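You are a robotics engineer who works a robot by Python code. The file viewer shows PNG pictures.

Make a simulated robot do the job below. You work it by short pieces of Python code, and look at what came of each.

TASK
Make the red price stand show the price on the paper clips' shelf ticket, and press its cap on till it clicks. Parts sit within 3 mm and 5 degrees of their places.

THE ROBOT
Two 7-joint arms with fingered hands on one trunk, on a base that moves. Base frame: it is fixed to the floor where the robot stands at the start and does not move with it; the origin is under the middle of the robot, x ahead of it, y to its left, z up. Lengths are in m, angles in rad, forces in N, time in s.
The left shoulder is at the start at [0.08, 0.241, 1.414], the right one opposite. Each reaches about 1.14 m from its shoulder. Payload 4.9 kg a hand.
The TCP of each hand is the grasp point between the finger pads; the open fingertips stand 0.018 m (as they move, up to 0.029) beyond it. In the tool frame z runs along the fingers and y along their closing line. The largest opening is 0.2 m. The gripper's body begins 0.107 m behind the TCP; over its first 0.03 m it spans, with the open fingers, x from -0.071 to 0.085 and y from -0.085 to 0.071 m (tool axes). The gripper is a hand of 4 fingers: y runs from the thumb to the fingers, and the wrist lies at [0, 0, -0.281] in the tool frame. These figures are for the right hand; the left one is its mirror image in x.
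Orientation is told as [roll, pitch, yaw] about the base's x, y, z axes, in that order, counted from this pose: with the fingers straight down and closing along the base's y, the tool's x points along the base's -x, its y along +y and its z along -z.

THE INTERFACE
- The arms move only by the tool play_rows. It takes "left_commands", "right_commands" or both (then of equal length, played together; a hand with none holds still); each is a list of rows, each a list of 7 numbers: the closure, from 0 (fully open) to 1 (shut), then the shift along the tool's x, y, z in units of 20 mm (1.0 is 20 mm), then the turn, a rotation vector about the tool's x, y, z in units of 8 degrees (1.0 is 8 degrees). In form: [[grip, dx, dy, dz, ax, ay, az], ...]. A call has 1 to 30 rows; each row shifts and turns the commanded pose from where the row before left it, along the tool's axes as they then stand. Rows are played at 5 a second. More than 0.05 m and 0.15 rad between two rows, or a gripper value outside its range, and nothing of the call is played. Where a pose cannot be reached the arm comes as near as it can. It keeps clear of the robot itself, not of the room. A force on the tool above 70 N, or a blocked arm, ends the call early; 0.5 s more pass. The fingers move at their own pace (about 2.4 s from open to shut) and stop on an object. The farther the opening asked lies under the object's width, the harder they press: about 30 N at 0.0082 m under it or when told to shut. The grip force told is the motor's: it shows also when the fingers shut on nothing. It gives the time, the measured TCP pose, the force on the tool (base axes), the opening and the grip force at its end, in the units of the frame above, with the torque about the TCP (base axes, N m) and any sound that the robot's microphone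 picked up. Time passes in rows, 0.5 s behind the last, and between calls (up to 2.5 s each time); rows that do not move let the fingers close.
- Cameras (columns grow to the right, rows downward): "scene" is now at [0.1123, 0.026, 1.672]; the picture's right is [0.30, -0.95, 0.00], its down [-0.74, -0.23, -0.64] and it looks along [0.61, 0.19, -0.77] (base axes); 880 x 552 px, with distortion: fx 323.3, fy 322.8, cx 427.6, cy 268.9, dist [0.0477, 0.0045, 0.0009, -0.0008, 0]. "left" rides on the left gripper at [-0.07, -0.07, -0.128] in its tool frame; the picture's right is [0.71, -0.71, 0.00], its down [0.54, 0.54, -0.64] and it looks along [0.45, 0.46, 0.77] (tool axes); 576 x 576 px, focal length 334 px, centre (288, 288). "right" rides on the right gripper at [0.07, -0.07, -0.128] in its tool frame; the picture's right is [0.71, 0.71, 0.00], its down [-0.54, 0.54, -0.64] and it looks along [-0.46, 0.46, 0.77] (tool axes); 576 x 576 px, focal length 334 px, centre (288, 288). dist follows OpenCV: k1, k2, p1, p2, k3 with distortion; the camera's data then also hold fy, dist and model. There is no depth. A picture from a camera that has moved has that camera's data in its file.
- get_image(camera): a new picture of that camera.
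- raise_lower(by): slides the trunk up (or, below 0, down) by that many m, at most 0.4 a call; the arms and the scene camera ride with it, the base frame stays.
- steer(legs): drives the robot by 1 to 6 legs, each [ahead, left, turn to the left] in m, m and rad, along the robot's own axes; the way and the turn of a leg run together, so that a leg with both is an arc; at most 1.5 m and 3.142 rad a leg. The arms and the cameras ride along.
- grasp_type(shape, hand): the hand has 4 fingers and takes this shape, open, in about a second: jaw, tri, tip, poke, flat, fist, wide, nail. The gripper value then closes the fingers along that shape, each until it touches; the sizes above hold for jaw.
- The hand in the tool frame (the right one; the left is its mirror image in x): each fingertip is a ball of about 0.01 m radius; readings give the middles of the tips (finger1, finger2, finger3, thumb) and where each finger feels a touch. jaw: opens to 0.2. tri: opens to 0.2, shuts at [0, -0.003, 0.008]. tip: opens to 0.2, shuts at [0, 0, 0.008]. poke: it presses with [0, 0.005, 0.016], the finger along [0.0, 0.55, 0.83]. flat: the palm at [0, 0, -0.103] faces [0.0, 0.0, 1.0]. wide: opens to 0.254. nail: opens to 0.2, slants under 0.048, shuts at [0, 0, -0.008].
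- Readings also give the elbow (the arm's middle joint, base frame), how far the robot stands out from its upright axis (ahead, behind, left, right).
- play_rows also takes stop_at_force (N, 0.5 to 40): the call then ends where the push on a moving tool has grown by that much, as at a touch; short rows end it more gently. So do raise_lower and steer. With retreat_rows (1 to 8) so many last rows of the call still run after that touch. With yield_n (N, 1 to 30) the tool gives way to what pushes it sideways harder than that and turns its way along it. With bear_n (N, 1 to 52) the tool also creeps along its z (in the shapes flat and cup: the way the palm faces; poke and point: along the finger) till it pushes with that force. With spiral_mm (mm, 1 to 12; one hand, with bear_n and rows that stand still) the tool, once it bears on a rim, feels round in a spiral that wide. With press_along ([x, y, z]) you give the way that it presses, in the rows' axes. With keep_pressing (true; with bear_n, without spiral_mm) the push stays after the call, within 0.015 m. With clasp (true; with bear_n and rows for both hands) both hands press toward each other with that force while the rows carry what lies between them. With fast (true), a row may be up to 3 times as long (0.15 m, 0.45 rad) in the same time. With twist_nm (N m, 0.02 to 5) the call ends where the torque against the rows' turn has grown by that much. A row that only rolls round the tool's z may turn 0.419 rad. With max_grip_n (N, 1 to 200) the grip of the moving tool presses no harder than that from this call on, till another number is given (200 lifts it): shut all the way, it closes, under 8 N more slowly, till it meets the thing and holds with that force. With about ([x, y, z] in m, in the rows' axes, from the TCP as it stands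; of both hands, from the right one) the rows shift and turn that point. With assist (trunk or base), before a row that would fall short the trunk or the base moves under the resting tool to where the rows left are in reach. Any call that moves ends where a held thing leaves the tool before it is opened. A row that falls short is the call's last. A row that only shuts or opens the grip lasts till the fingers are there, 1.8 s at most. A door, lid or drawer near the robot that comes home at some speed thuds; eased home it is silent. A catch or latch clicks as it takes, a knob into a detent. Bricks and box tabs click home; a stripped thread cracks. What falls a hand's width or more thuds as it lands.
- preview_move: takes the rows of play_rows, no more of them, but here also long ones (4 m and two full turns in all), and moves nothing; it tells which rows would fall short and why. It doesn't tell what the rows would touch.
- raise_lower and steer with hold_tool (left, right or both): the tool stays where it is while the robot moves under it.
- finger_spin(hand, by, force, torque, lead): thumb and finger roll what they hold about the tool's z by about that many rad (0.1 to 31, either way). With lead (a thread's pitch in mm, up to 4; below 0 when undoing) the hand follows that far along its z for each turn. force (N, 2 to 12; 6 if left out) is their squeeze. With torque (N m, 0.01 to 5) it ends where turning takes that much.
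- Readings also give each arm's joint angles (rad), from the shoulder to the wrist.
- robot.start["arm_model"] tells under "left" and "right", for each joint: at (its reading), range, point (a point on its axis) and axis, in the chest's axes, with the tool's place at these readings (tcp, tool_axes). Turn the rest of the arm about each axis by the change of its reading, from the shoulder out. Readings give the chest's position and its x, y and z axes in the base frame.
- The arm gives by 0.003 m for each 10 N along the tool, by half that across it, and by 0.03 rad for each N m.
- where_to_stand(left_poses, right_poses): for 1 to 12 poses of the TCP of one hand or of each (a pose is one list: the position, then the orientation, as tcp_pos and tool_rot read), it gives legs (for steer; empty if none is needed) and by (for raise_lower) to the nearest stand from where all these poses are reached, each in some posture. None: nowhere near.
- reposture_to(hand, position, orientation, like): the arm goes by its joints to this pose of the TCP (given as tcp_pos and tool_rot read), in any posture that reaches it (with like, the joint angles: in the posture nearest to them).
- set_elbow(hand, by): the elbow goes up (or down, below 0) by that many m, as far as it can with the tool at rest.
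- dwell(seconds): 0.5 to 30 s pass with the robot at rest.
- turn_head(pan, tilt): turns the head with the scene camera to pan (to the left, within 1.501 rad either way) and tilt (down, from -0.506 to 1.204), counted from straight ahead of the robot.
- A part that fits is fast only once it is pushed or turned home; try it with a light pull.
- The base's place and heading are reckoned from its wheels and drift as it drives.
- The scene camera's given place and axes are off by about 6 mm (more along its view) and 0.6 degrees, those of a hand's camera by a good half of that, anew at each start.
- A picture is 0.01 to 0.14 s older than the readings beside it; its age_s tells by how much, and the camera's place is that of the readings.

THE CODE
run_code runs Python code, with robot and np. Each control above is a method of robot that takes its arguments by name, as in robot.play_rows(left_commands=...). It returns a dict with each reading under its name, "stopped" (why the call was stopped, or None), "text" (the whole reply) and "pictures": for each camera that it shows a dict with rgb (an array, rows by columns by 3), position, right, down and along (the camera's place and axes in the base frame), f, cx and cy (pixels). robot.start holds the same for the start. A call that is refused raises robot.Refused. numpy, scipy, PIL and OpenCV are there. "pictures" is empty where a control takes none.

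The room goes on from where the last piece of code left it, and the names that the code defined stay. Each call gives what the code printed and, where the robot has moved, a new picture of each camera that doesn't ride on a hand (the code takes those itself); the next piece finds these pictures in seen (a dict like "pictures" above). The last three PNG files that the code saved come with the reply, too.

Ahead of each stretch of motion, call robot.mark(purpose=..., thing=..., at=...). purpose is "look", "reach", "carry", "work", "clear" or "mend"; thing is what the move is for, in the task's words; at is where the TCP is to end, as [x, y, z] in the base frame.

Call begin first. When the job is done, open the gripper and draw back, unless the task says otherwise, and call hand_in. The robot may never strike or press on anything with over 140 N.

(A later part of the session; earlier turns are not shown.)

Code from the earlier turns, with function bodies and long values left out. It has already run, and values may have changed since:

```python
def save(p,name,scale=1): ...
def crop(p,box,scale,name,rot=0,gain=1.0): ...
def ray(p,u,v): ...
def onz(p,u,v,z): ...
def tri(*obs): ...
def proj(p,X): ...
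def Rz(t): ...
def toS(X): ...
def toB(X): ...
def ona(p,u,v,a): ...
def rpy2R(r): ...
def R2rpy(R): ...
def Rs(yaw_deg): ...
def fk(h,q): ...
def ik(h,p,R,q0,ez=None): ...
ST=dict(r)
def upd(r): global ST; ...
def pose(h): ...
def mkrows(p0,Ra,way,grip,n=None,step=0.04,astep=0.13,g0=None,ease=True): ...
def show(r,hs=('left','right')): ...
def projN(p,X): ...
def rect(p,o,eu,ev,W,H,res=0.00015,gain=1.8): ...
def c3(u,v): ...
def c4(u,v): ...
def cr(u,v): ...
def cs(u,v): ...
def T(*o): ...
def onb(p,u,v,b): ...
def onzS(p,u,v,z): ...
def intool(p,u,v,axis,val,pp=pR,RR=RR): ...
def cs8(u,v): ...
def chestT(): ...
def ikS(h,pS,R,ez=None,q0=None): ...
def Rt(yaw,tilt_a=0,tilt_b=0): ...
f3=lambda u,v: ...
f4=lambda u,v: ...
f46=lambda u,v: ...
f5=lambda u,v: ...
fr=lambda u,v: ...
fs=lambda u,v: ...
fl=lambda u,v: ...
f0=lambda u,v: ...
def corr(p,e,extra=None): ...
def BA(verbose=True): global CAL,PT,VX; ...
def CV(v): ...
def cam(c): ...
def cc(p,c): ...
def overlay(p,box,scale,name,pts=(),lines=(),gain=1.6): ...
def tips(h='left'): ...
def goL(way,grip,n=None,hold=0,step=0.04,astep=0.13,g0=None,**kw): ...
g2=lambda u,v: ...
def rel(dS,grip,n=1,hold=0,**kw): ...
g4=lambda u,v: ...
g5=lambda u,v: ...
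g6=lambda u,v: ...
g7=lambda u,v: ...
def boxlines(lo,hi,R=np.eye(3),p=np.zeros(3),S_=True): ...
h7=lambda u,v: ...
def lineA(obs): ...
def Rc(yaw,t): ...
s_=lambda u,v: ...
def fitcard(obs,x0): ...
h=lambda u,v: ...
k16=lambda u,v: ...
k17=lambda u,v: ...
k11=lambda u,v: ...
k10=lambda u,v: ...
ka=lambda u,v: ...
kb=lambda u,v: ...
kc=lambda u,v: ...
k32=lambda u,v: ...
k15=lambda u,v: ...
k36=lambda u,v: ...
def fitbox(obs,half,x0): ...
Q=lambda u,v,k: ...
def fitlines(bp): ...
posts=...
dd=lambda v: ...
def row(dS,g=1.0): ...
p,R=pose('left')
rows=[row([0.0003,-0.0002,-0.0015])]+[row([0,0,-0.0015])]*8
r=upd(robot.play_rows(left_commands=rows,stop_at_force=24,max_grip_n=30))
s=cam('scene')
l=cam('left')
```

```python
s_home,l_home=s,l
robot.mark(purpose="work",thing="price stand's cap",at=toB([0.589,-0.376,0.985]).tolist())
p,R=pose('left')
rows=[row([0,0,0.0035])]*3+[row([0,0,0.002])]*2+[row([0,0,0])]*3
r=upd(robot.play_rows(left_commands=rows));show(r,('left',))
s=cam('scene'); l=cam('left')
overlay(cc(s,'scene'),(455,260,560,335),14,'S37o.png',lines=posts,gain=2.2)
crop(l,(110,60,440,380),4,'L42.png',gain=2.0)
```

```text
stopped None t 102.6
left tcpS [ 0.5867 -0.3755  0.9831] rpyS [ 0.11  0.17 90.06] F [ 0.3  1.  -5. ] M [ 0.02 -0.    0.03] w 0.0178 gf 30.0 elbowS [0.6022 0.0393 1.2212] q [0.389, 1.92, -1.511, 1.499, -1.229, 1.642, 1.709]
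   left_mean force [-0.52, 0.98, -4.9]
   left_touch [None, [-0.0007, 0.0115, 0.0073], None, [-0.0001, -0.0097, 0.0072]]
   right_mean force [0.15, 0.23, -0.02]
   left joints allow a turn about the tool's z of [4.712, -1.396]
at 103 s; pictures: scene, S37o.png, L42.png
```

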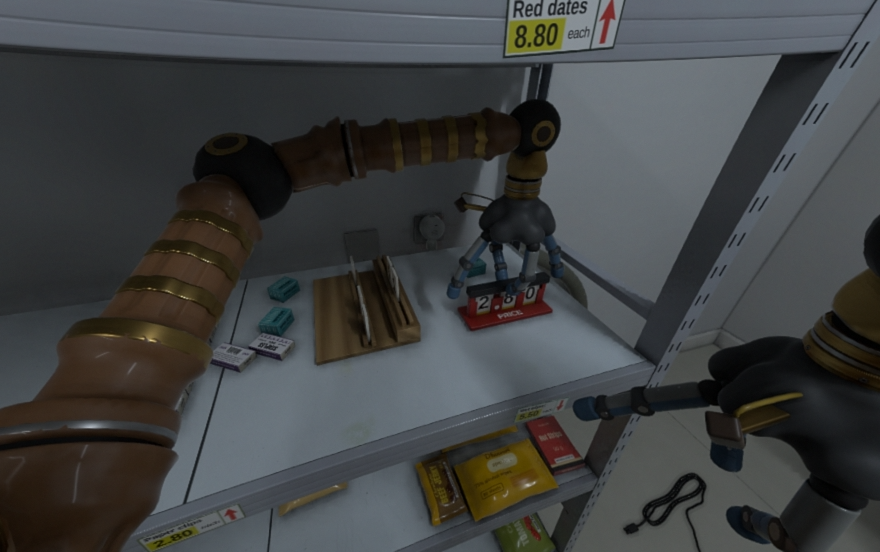

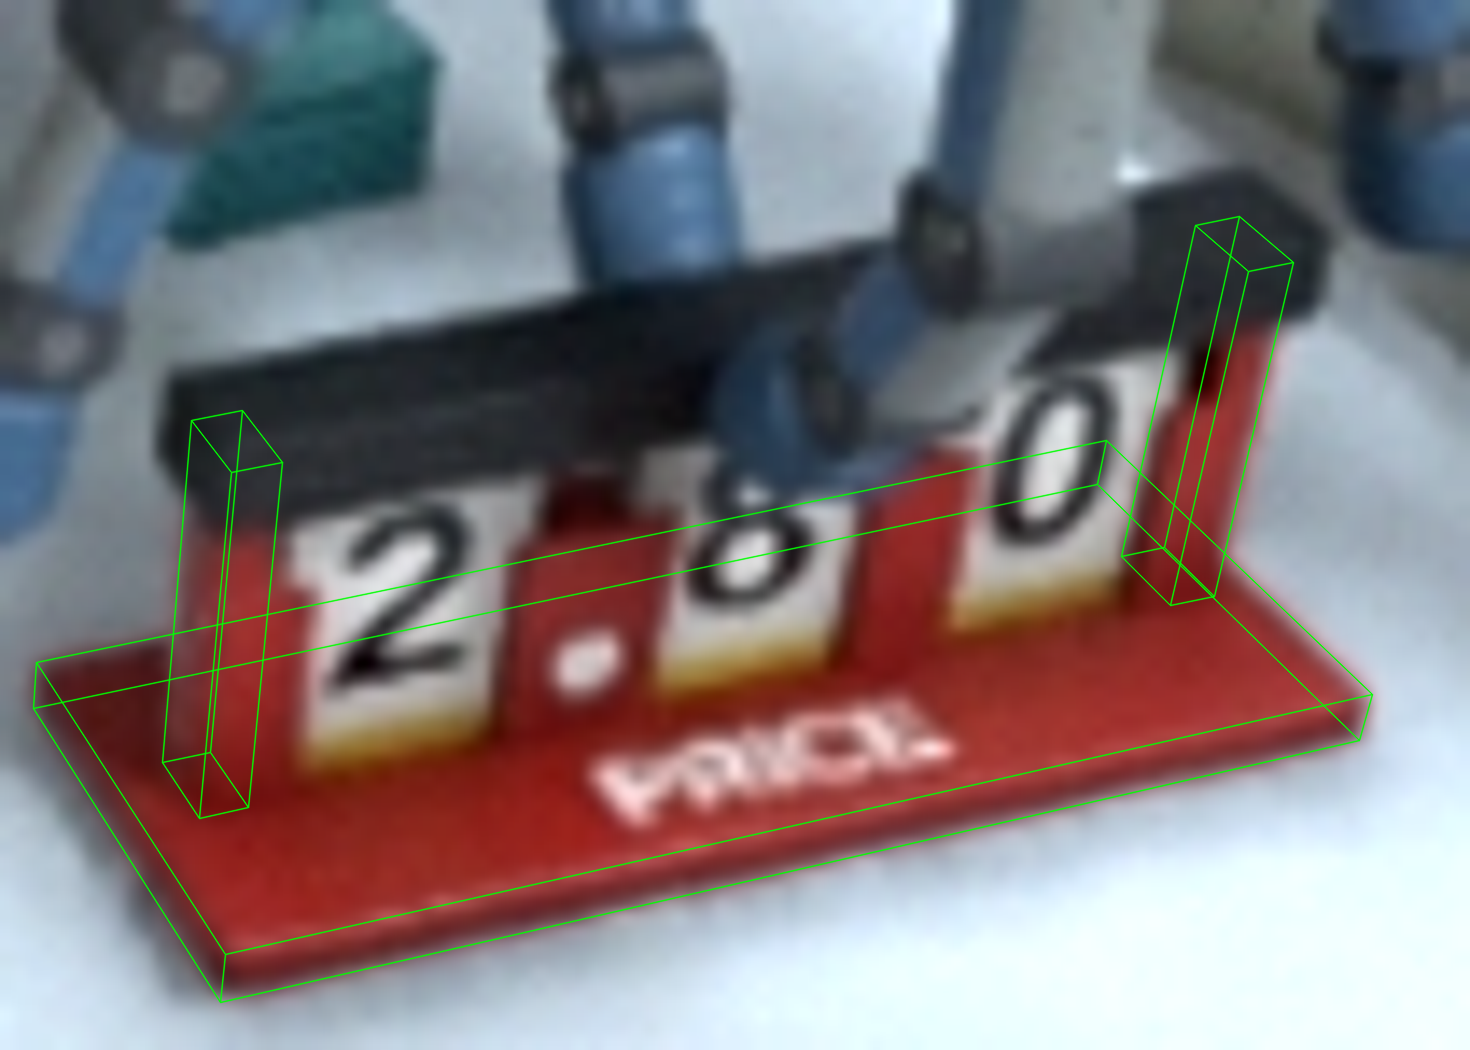

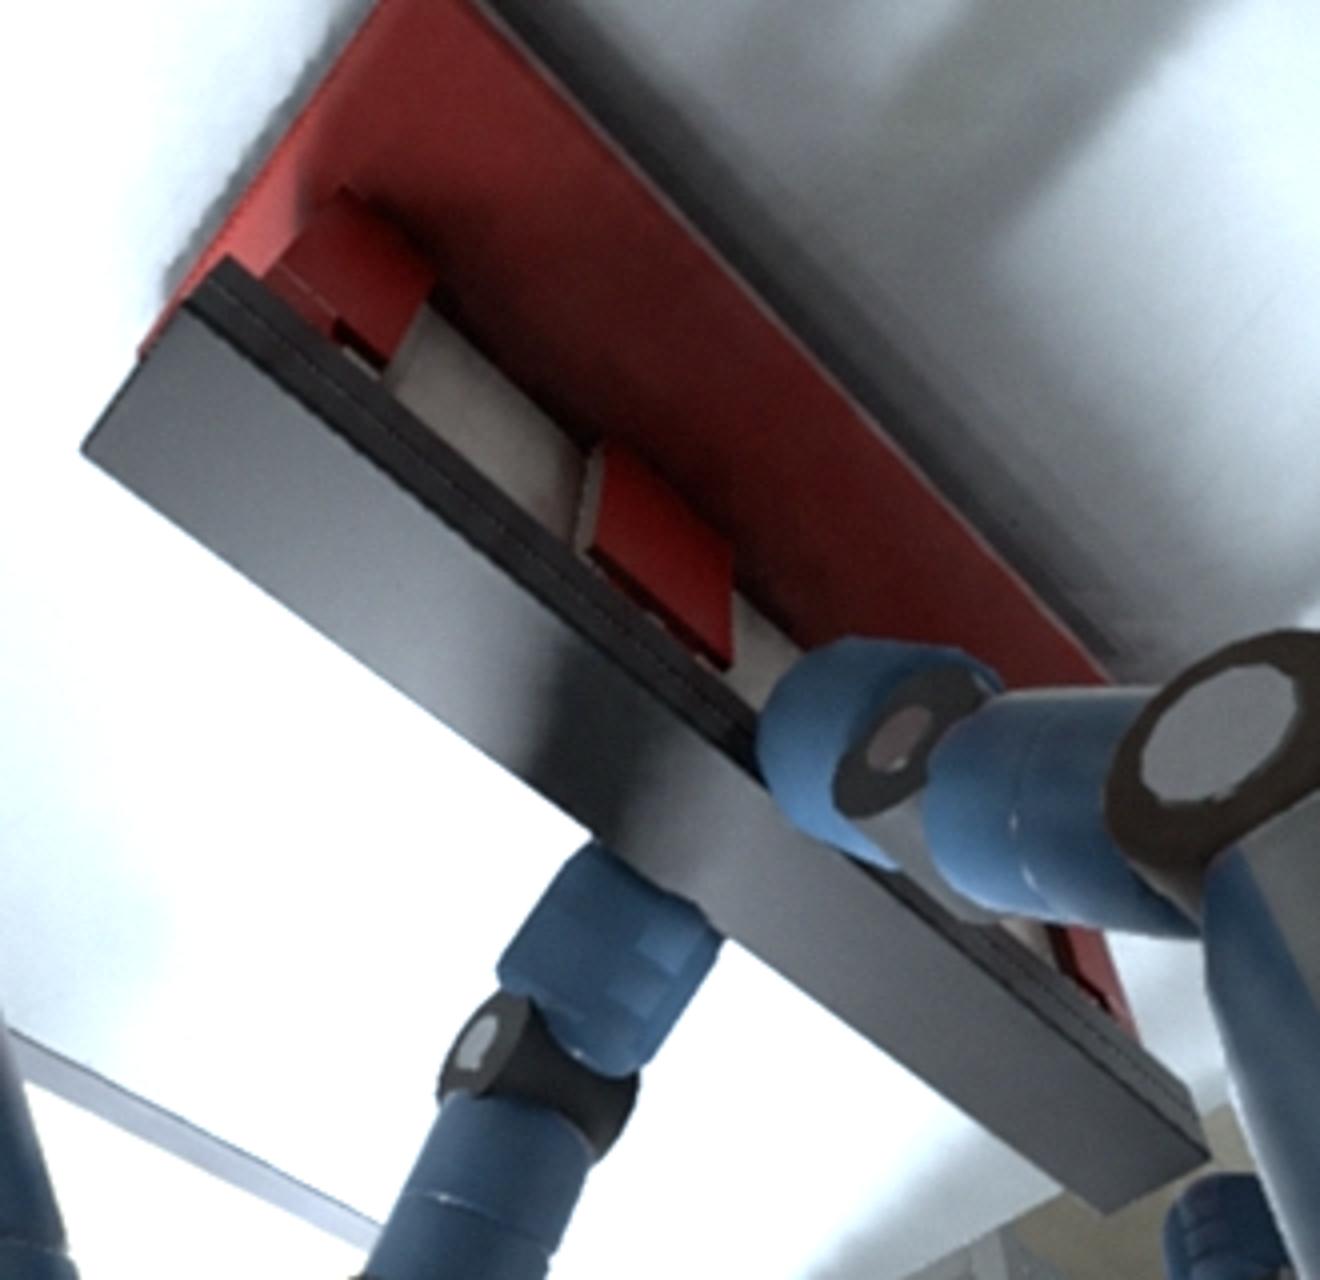

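```python
robot.mark(purpose="clear",thing="price stand's cap",at=toB([0.41,-0.14,1.0]).tolist())
r=upd(robot.play_rows(left_commands=[[0.75,0,0,0,0,0,0]]));show(r,('left',))
print(r['left_fingertips'],r.get('left_touch'))
p,R=pose('left')
way=[(toB([0.588,-0.376,1.015]),R),(toB([0.52,-0.30,1.015]),R),(toB([0.41,-0.14,1.0]),R)]
rows=mkrows(p,R,way,0.0,step=0.03,g0=0.75)
print(np.round(rows,2))
print(robot.preview_move(left_commands=rows)['text'])
```

```text
stopped None t 105.2
left tcpS [ 0.5864 -0.3758  0.9833] rpyS [ 0.11  0.17 90.06] F [-0.9  0.4  0.6] M [ 0.    0.02 -0.02] w 0.0507 gf 0.0 elbowS [0.6022 0.0393 1.2212] q [0.389, 1.92, -1.511, 1.499, -1.229, 1.642, 1.709]
   left_mean force [-0.12, 0.32, -0.55]
   right_mean force [0.05, 0.13, -0.31]
   left joints allow a turn about the tool's z of [4.712, -1.396]
[[-0.1392, 0.0, -0.0052], [-0.0002, 0.0345, 0.008], [0.1414, -0.0004, -0.0104], [-0.0004, -0.0347, 0.0077]] None
[[ 0.69  0.01 -0.04 -0.75  0.    0.    0.  ]
 [ 0.62 -0.48  0.39 -0.84  0.    0.    0.  ]
 [ 0.56 -1.11  0.99 -0.    0.    0.    0.  ]
 [ 0.5  -1.11  0.99 -0.    0.    0.    0.  ]
 [ 0.44 -1.12  0.99  0.    0.    0.    0.  ]
 [ 0.38 -1.23  0.84  0.11  0.    0.    0.  ]
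 [ 0.31 -1.23  0.84  0.11  0.    0.    0.  ]
 [ 0.25 -1.23  0.84  0.11  0.    0.    0.  ]
 [ 0.19 -1.23  0.84  0.11  0.    0.    0.  ]
 [ 0.12 -1.23  0.84  0.11  0.    0.    0.  ]
 [ 0.06 -1.23  0.84  0.11  0.    0.    0.  ]
 [ 0.   -0.61  0.42  0.06  0.    0.    0.  ]]
every row is in reach
left fingertips at the last pose, as now bent (base frame): [[0.347, 0.223, 1.005], [0.394, 0.088, 0.992], [0.5, -0.012, 1.011], [0.452, 0.126, 0.992]]
at 105 s; pictures: scene
```

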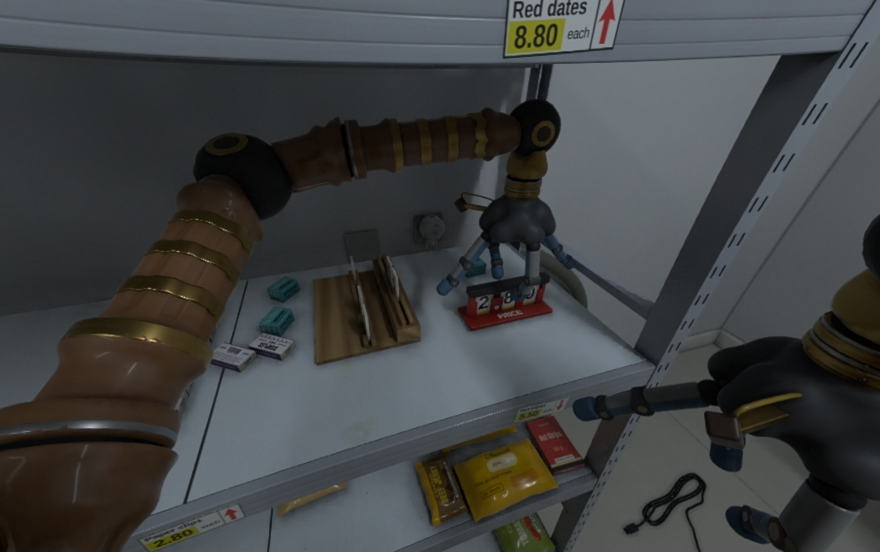

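```python
way=[(toB([0.587,-0.376,1.014]),R),(toB([0.52,-0.30,1.014]),R),(toB([0.41,-0.14,1.005]),R)]
rows=mkrows(p,R,way,0.0,step=0.028,g0=0.75)
print(np.round(rows[:3],2))
r=upd(robot.play_rows(left_commands=rows));show(r)
s=cam('scene'); l=cam('left'); rr=cam('right')
crop(s,(455,260,560,335),14,'S38.png',gain=2.0)
crop(l,(0,0,576,576),2,'L43.png',gain=1.6)
crop(s,(200,220,600,390),4,'S38w.png',gain=1.8)
```

```text
[[ 0.69  0.01 -0.01 -0.68  0.    0.    0.  ]
 [ 0.63 -0.37  0.32 -0.86  0.    0.    0.  ]
 [ 0.58 -1.02  0.9  -0.    0.    0.    0.  ]]
stopped None t 108.2
left tcpS [ 0.4138 -0.1374  1.0062] rpyS [ 0.   0.4 90. ] F [ 0.6 -0.7  0.4] M [0.01 0.   0.01] w 0.1558 gf 0.0 elbowS [0.6052 0.2308 1.2421] q [0.84, 1.941, -1.126, 2.311, -1.011, 1.616, 2.145]
right tcpS [ 0.2005 -0.4189  0.9705] rpyS [  -0.11    0.17 -135.4 ] F [-0.3  0.2  0. ] M [-0.01 -0.    0.01] w 0.0393 gf 0.0 elbowS [-0.1206 -0.6785  1.1758] q [1.203, 1.777, -1.065, 2.47, 2.096, -1.703, 1.573]
   left joints allow a turn about the tool's z of [5.236, -0.698]
at 108 s; pictures: scene, S38.png, L43.png, S38w.png
```

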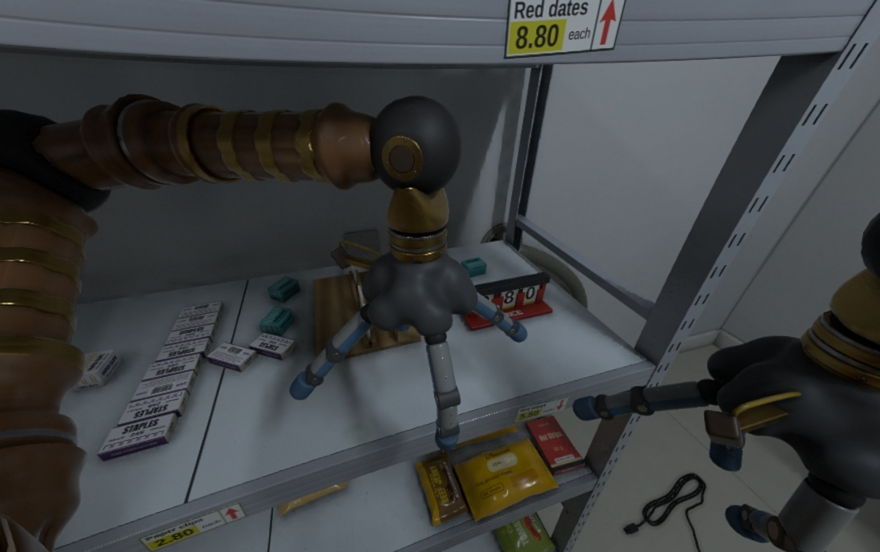

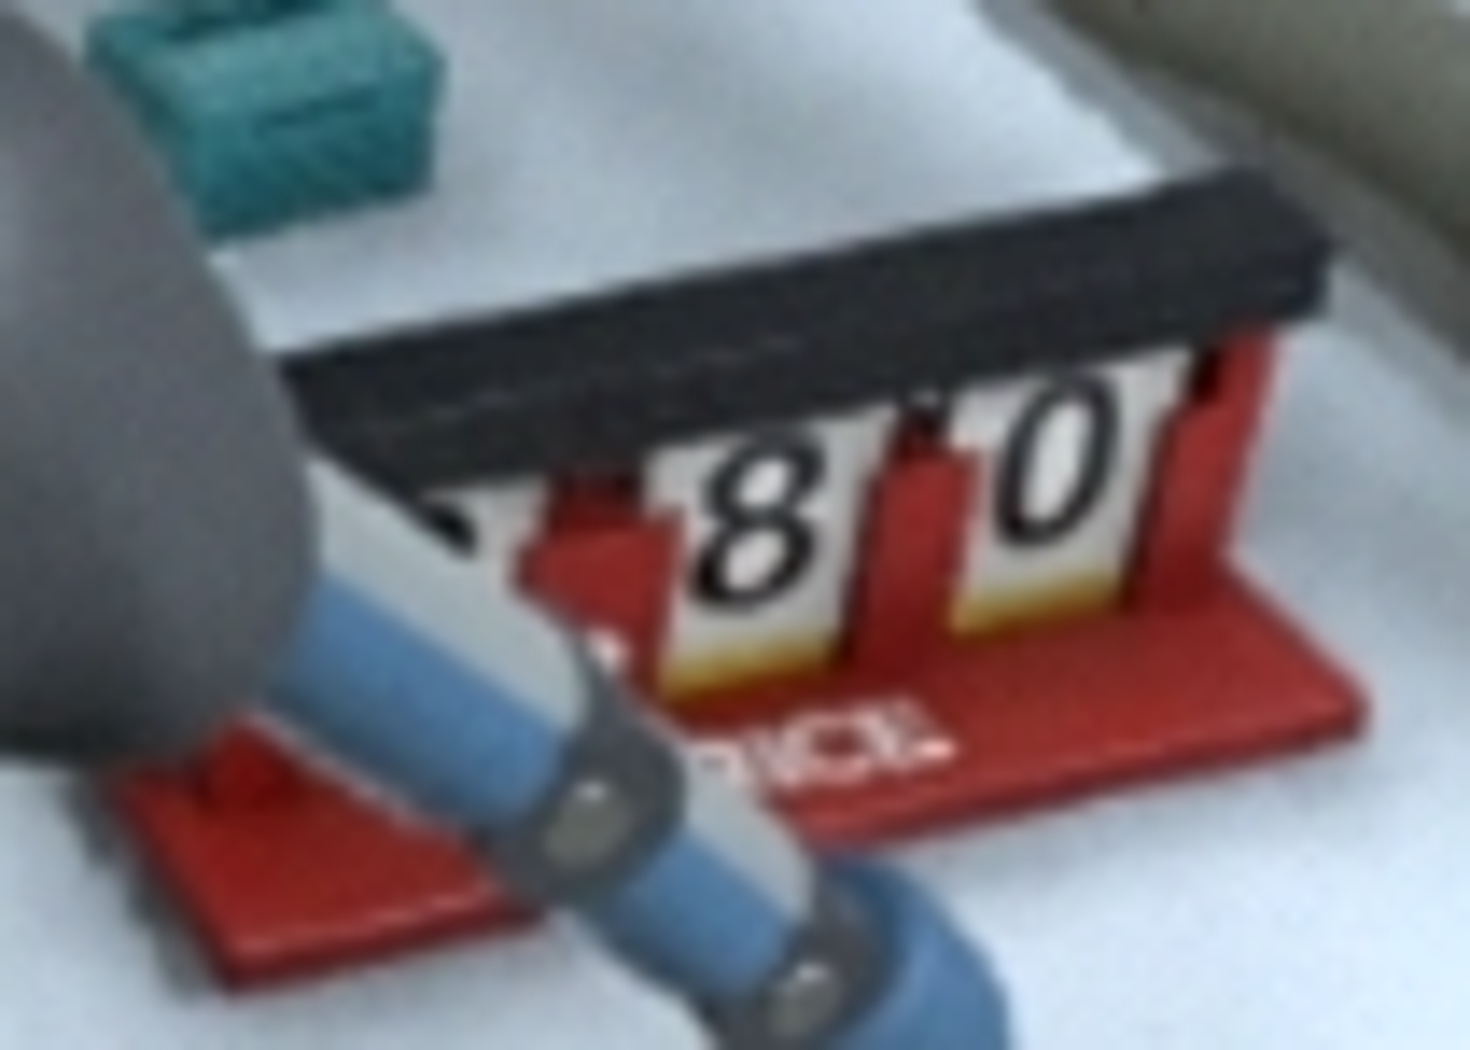

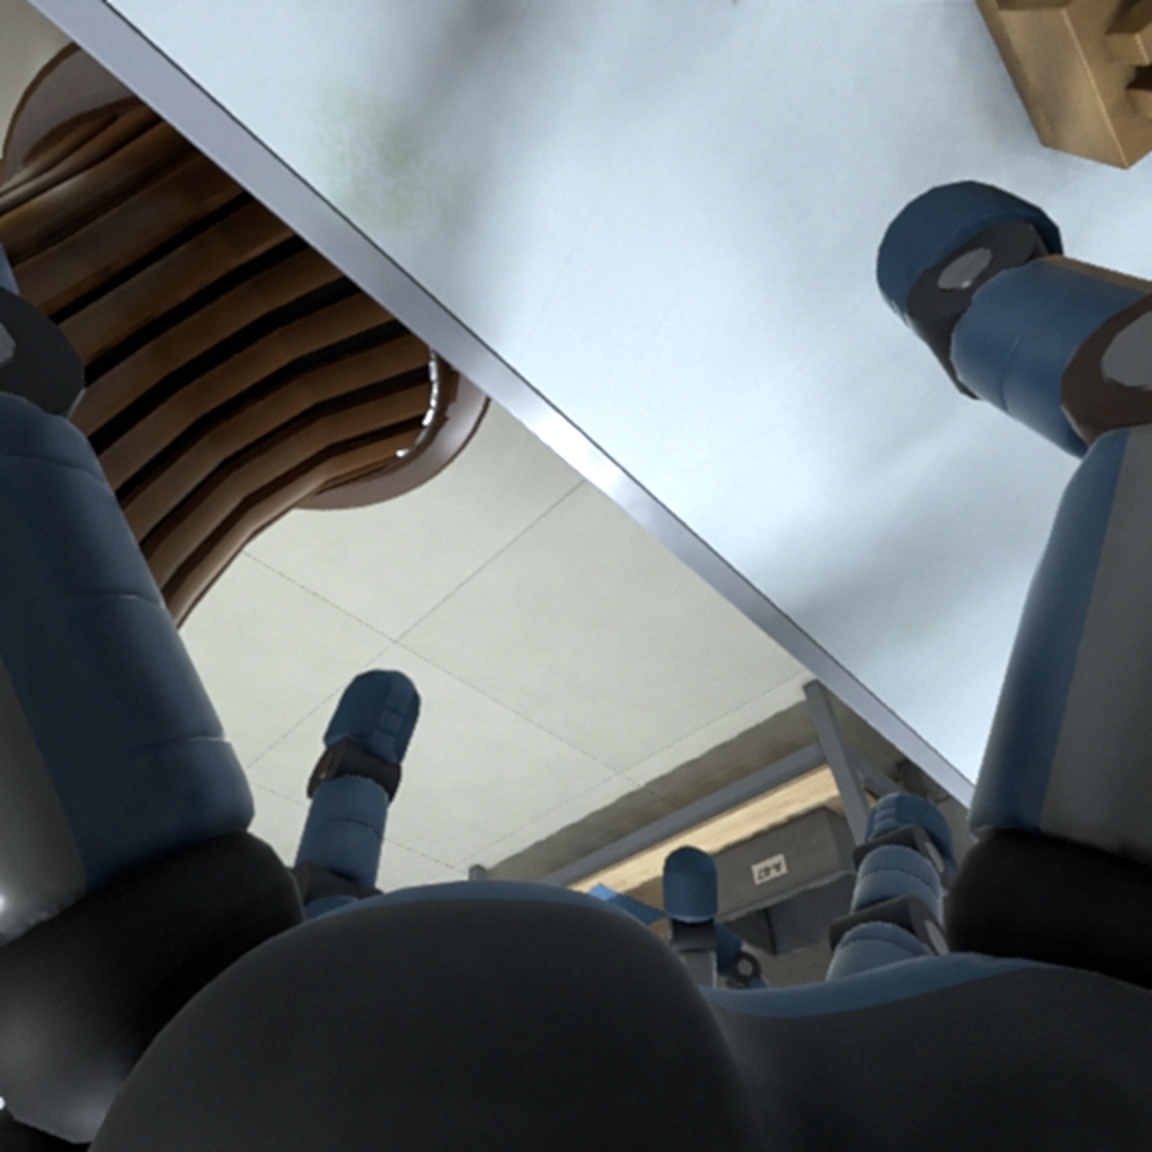

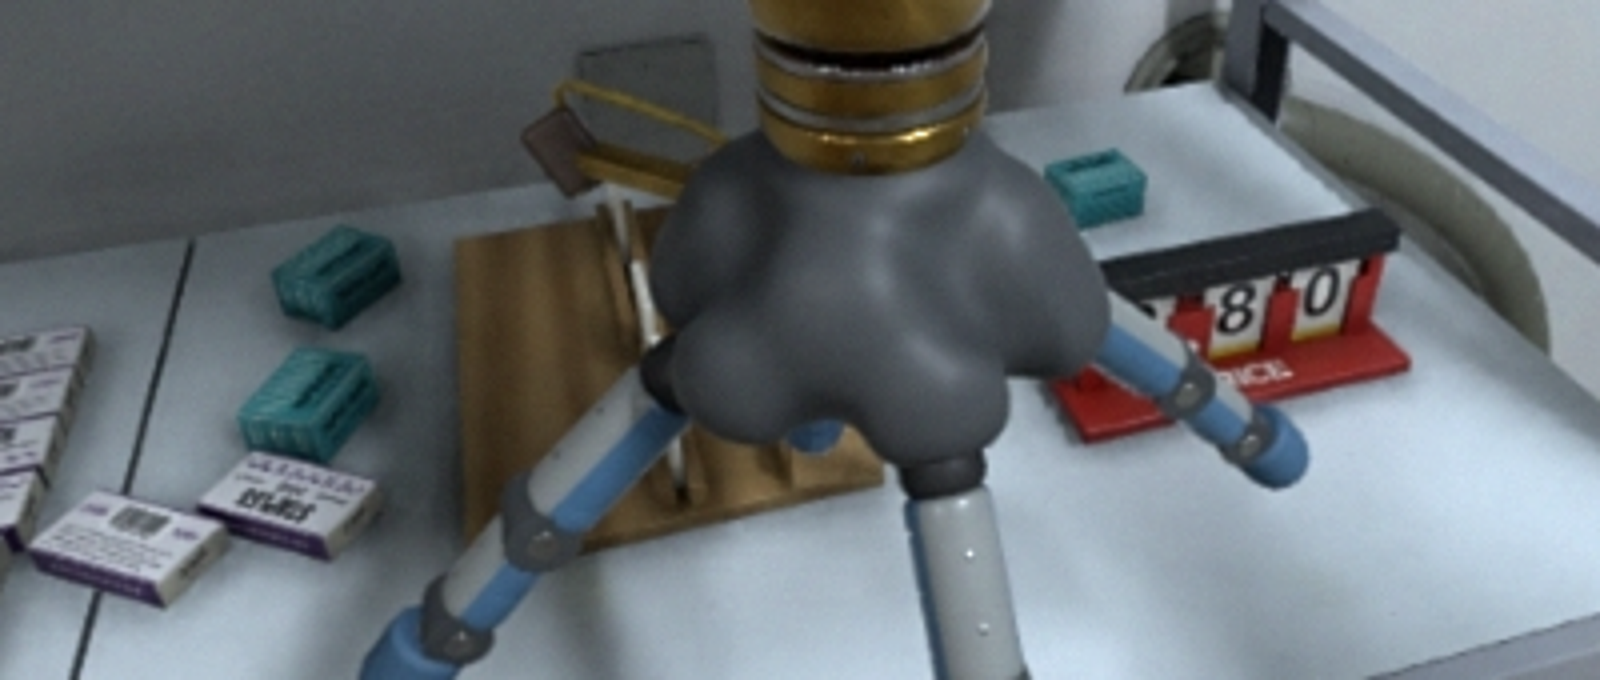

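```python
crop(s,(125,490,265,552),9,'tk.png',gain=2.0)
crop(rr,(0,0,576,576),2,'R9.png',gain=1.5)
c=cc(s,'scene')
cx,cb=0.5877,-0.3818
hx,hb=0.0098,0.0887
L=[]
for z in (0.9655,0.9805):
    P=[toB([cx+i*hx,cb+j*hb,z]) for i,j in ((-1,-1),(1,-1),(1,1),(-1,1))]
    L+=[(P[i],P[(i+1)%4]) for i in range(4)]
overlay(c,(455,260,560,335),14,'S38o.png',lines=L,gain=2.2)
```

```text
at 108 s; pictures: tk.png, R9.png, S38o.png
```

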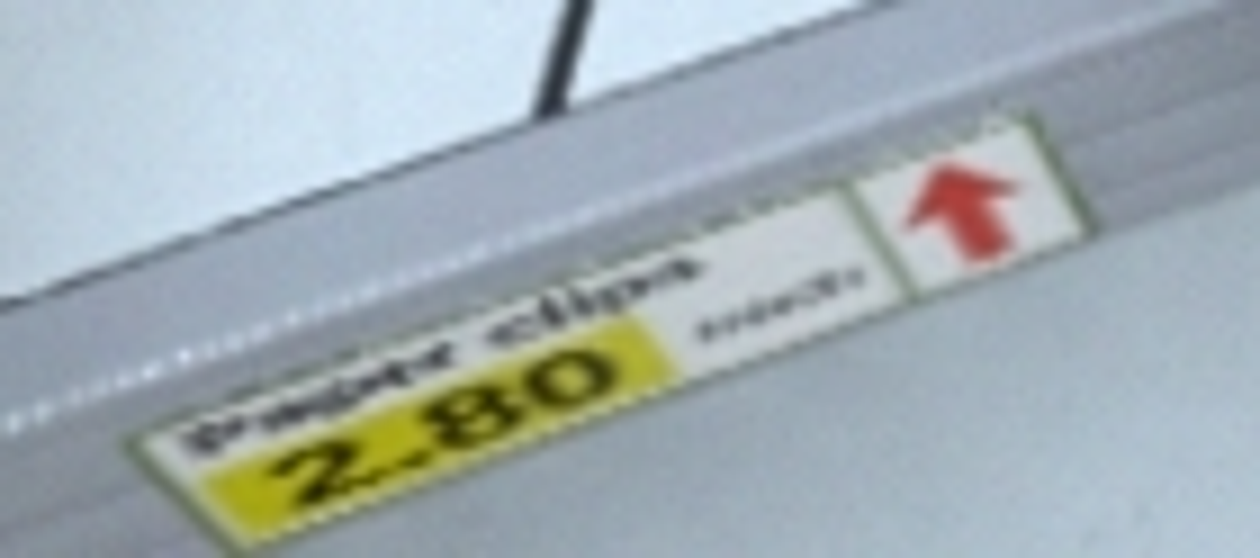

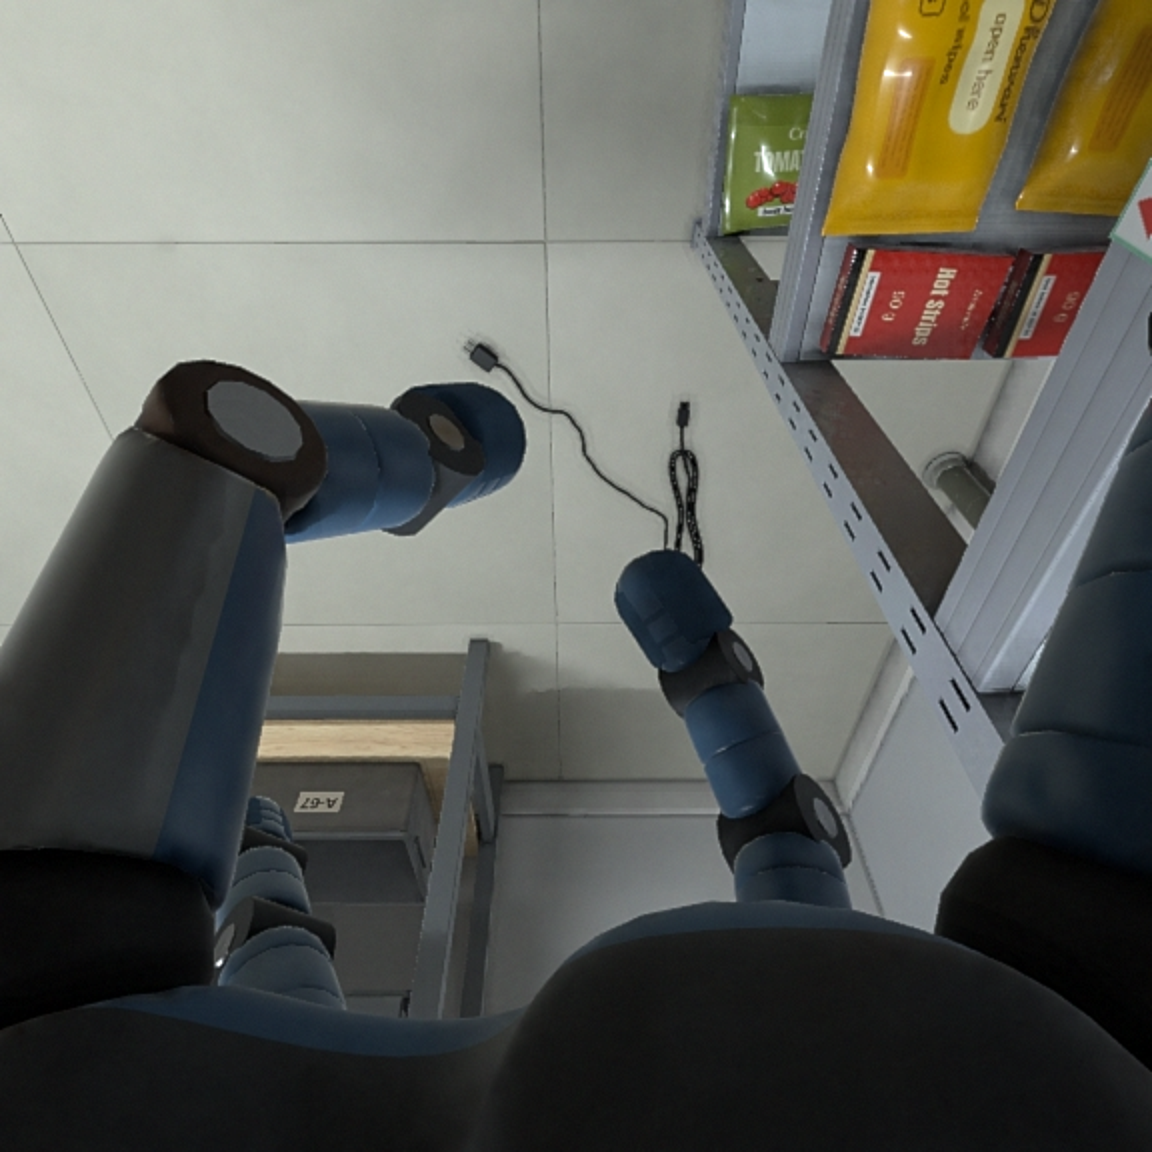

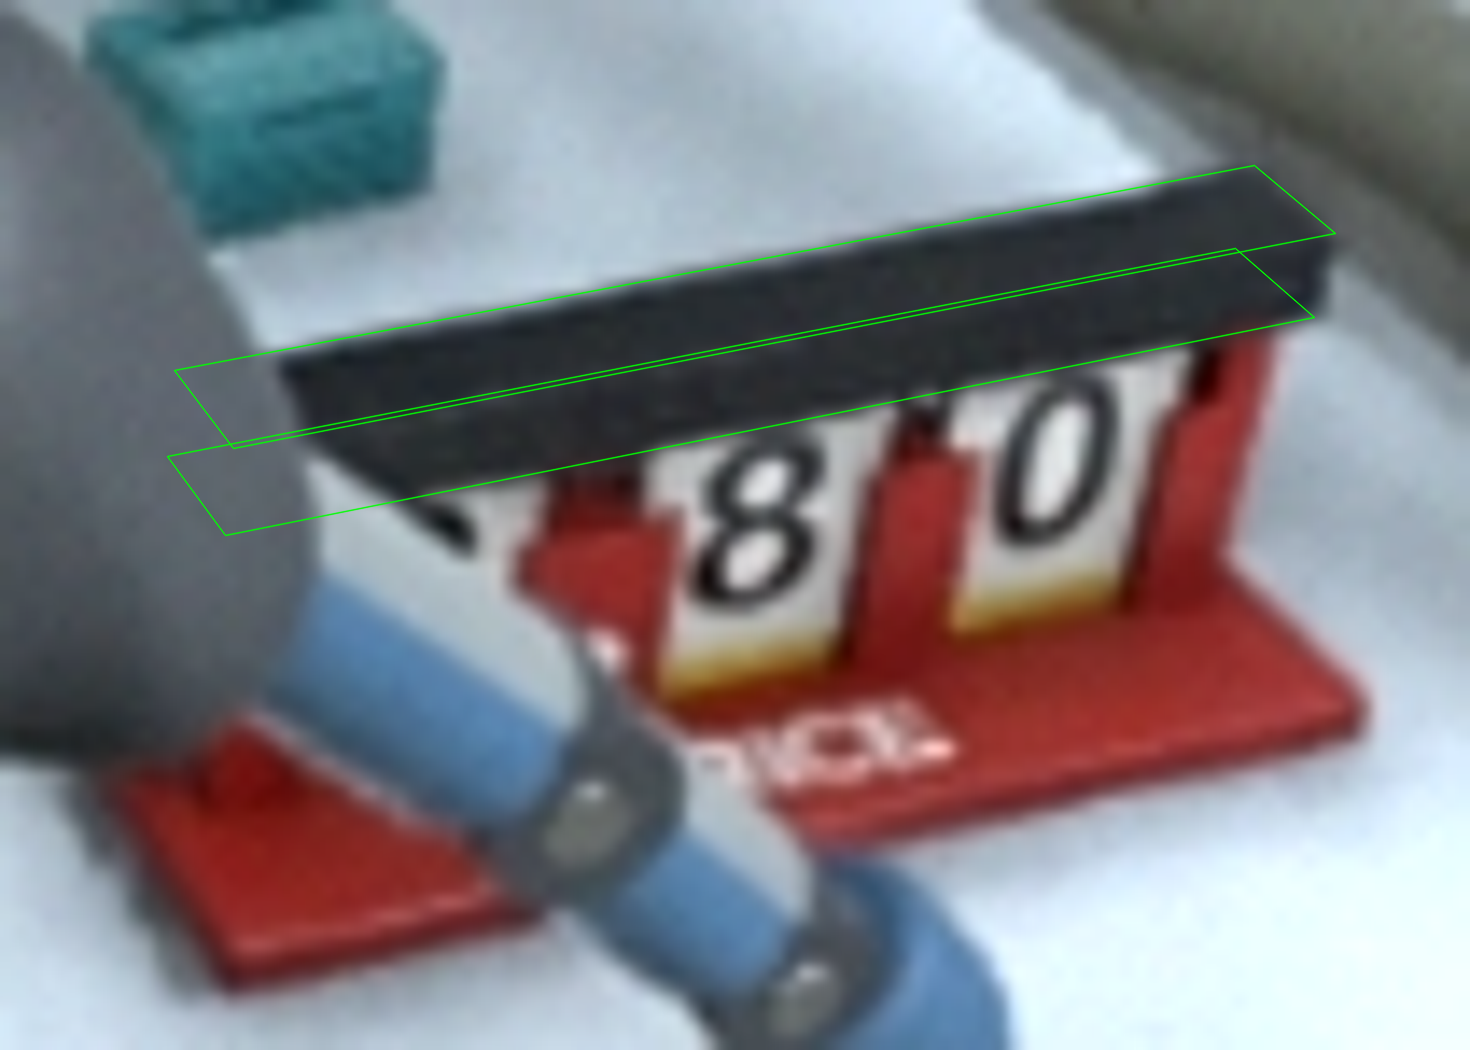

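Request:
hand_in()

```text
Handed in.
```

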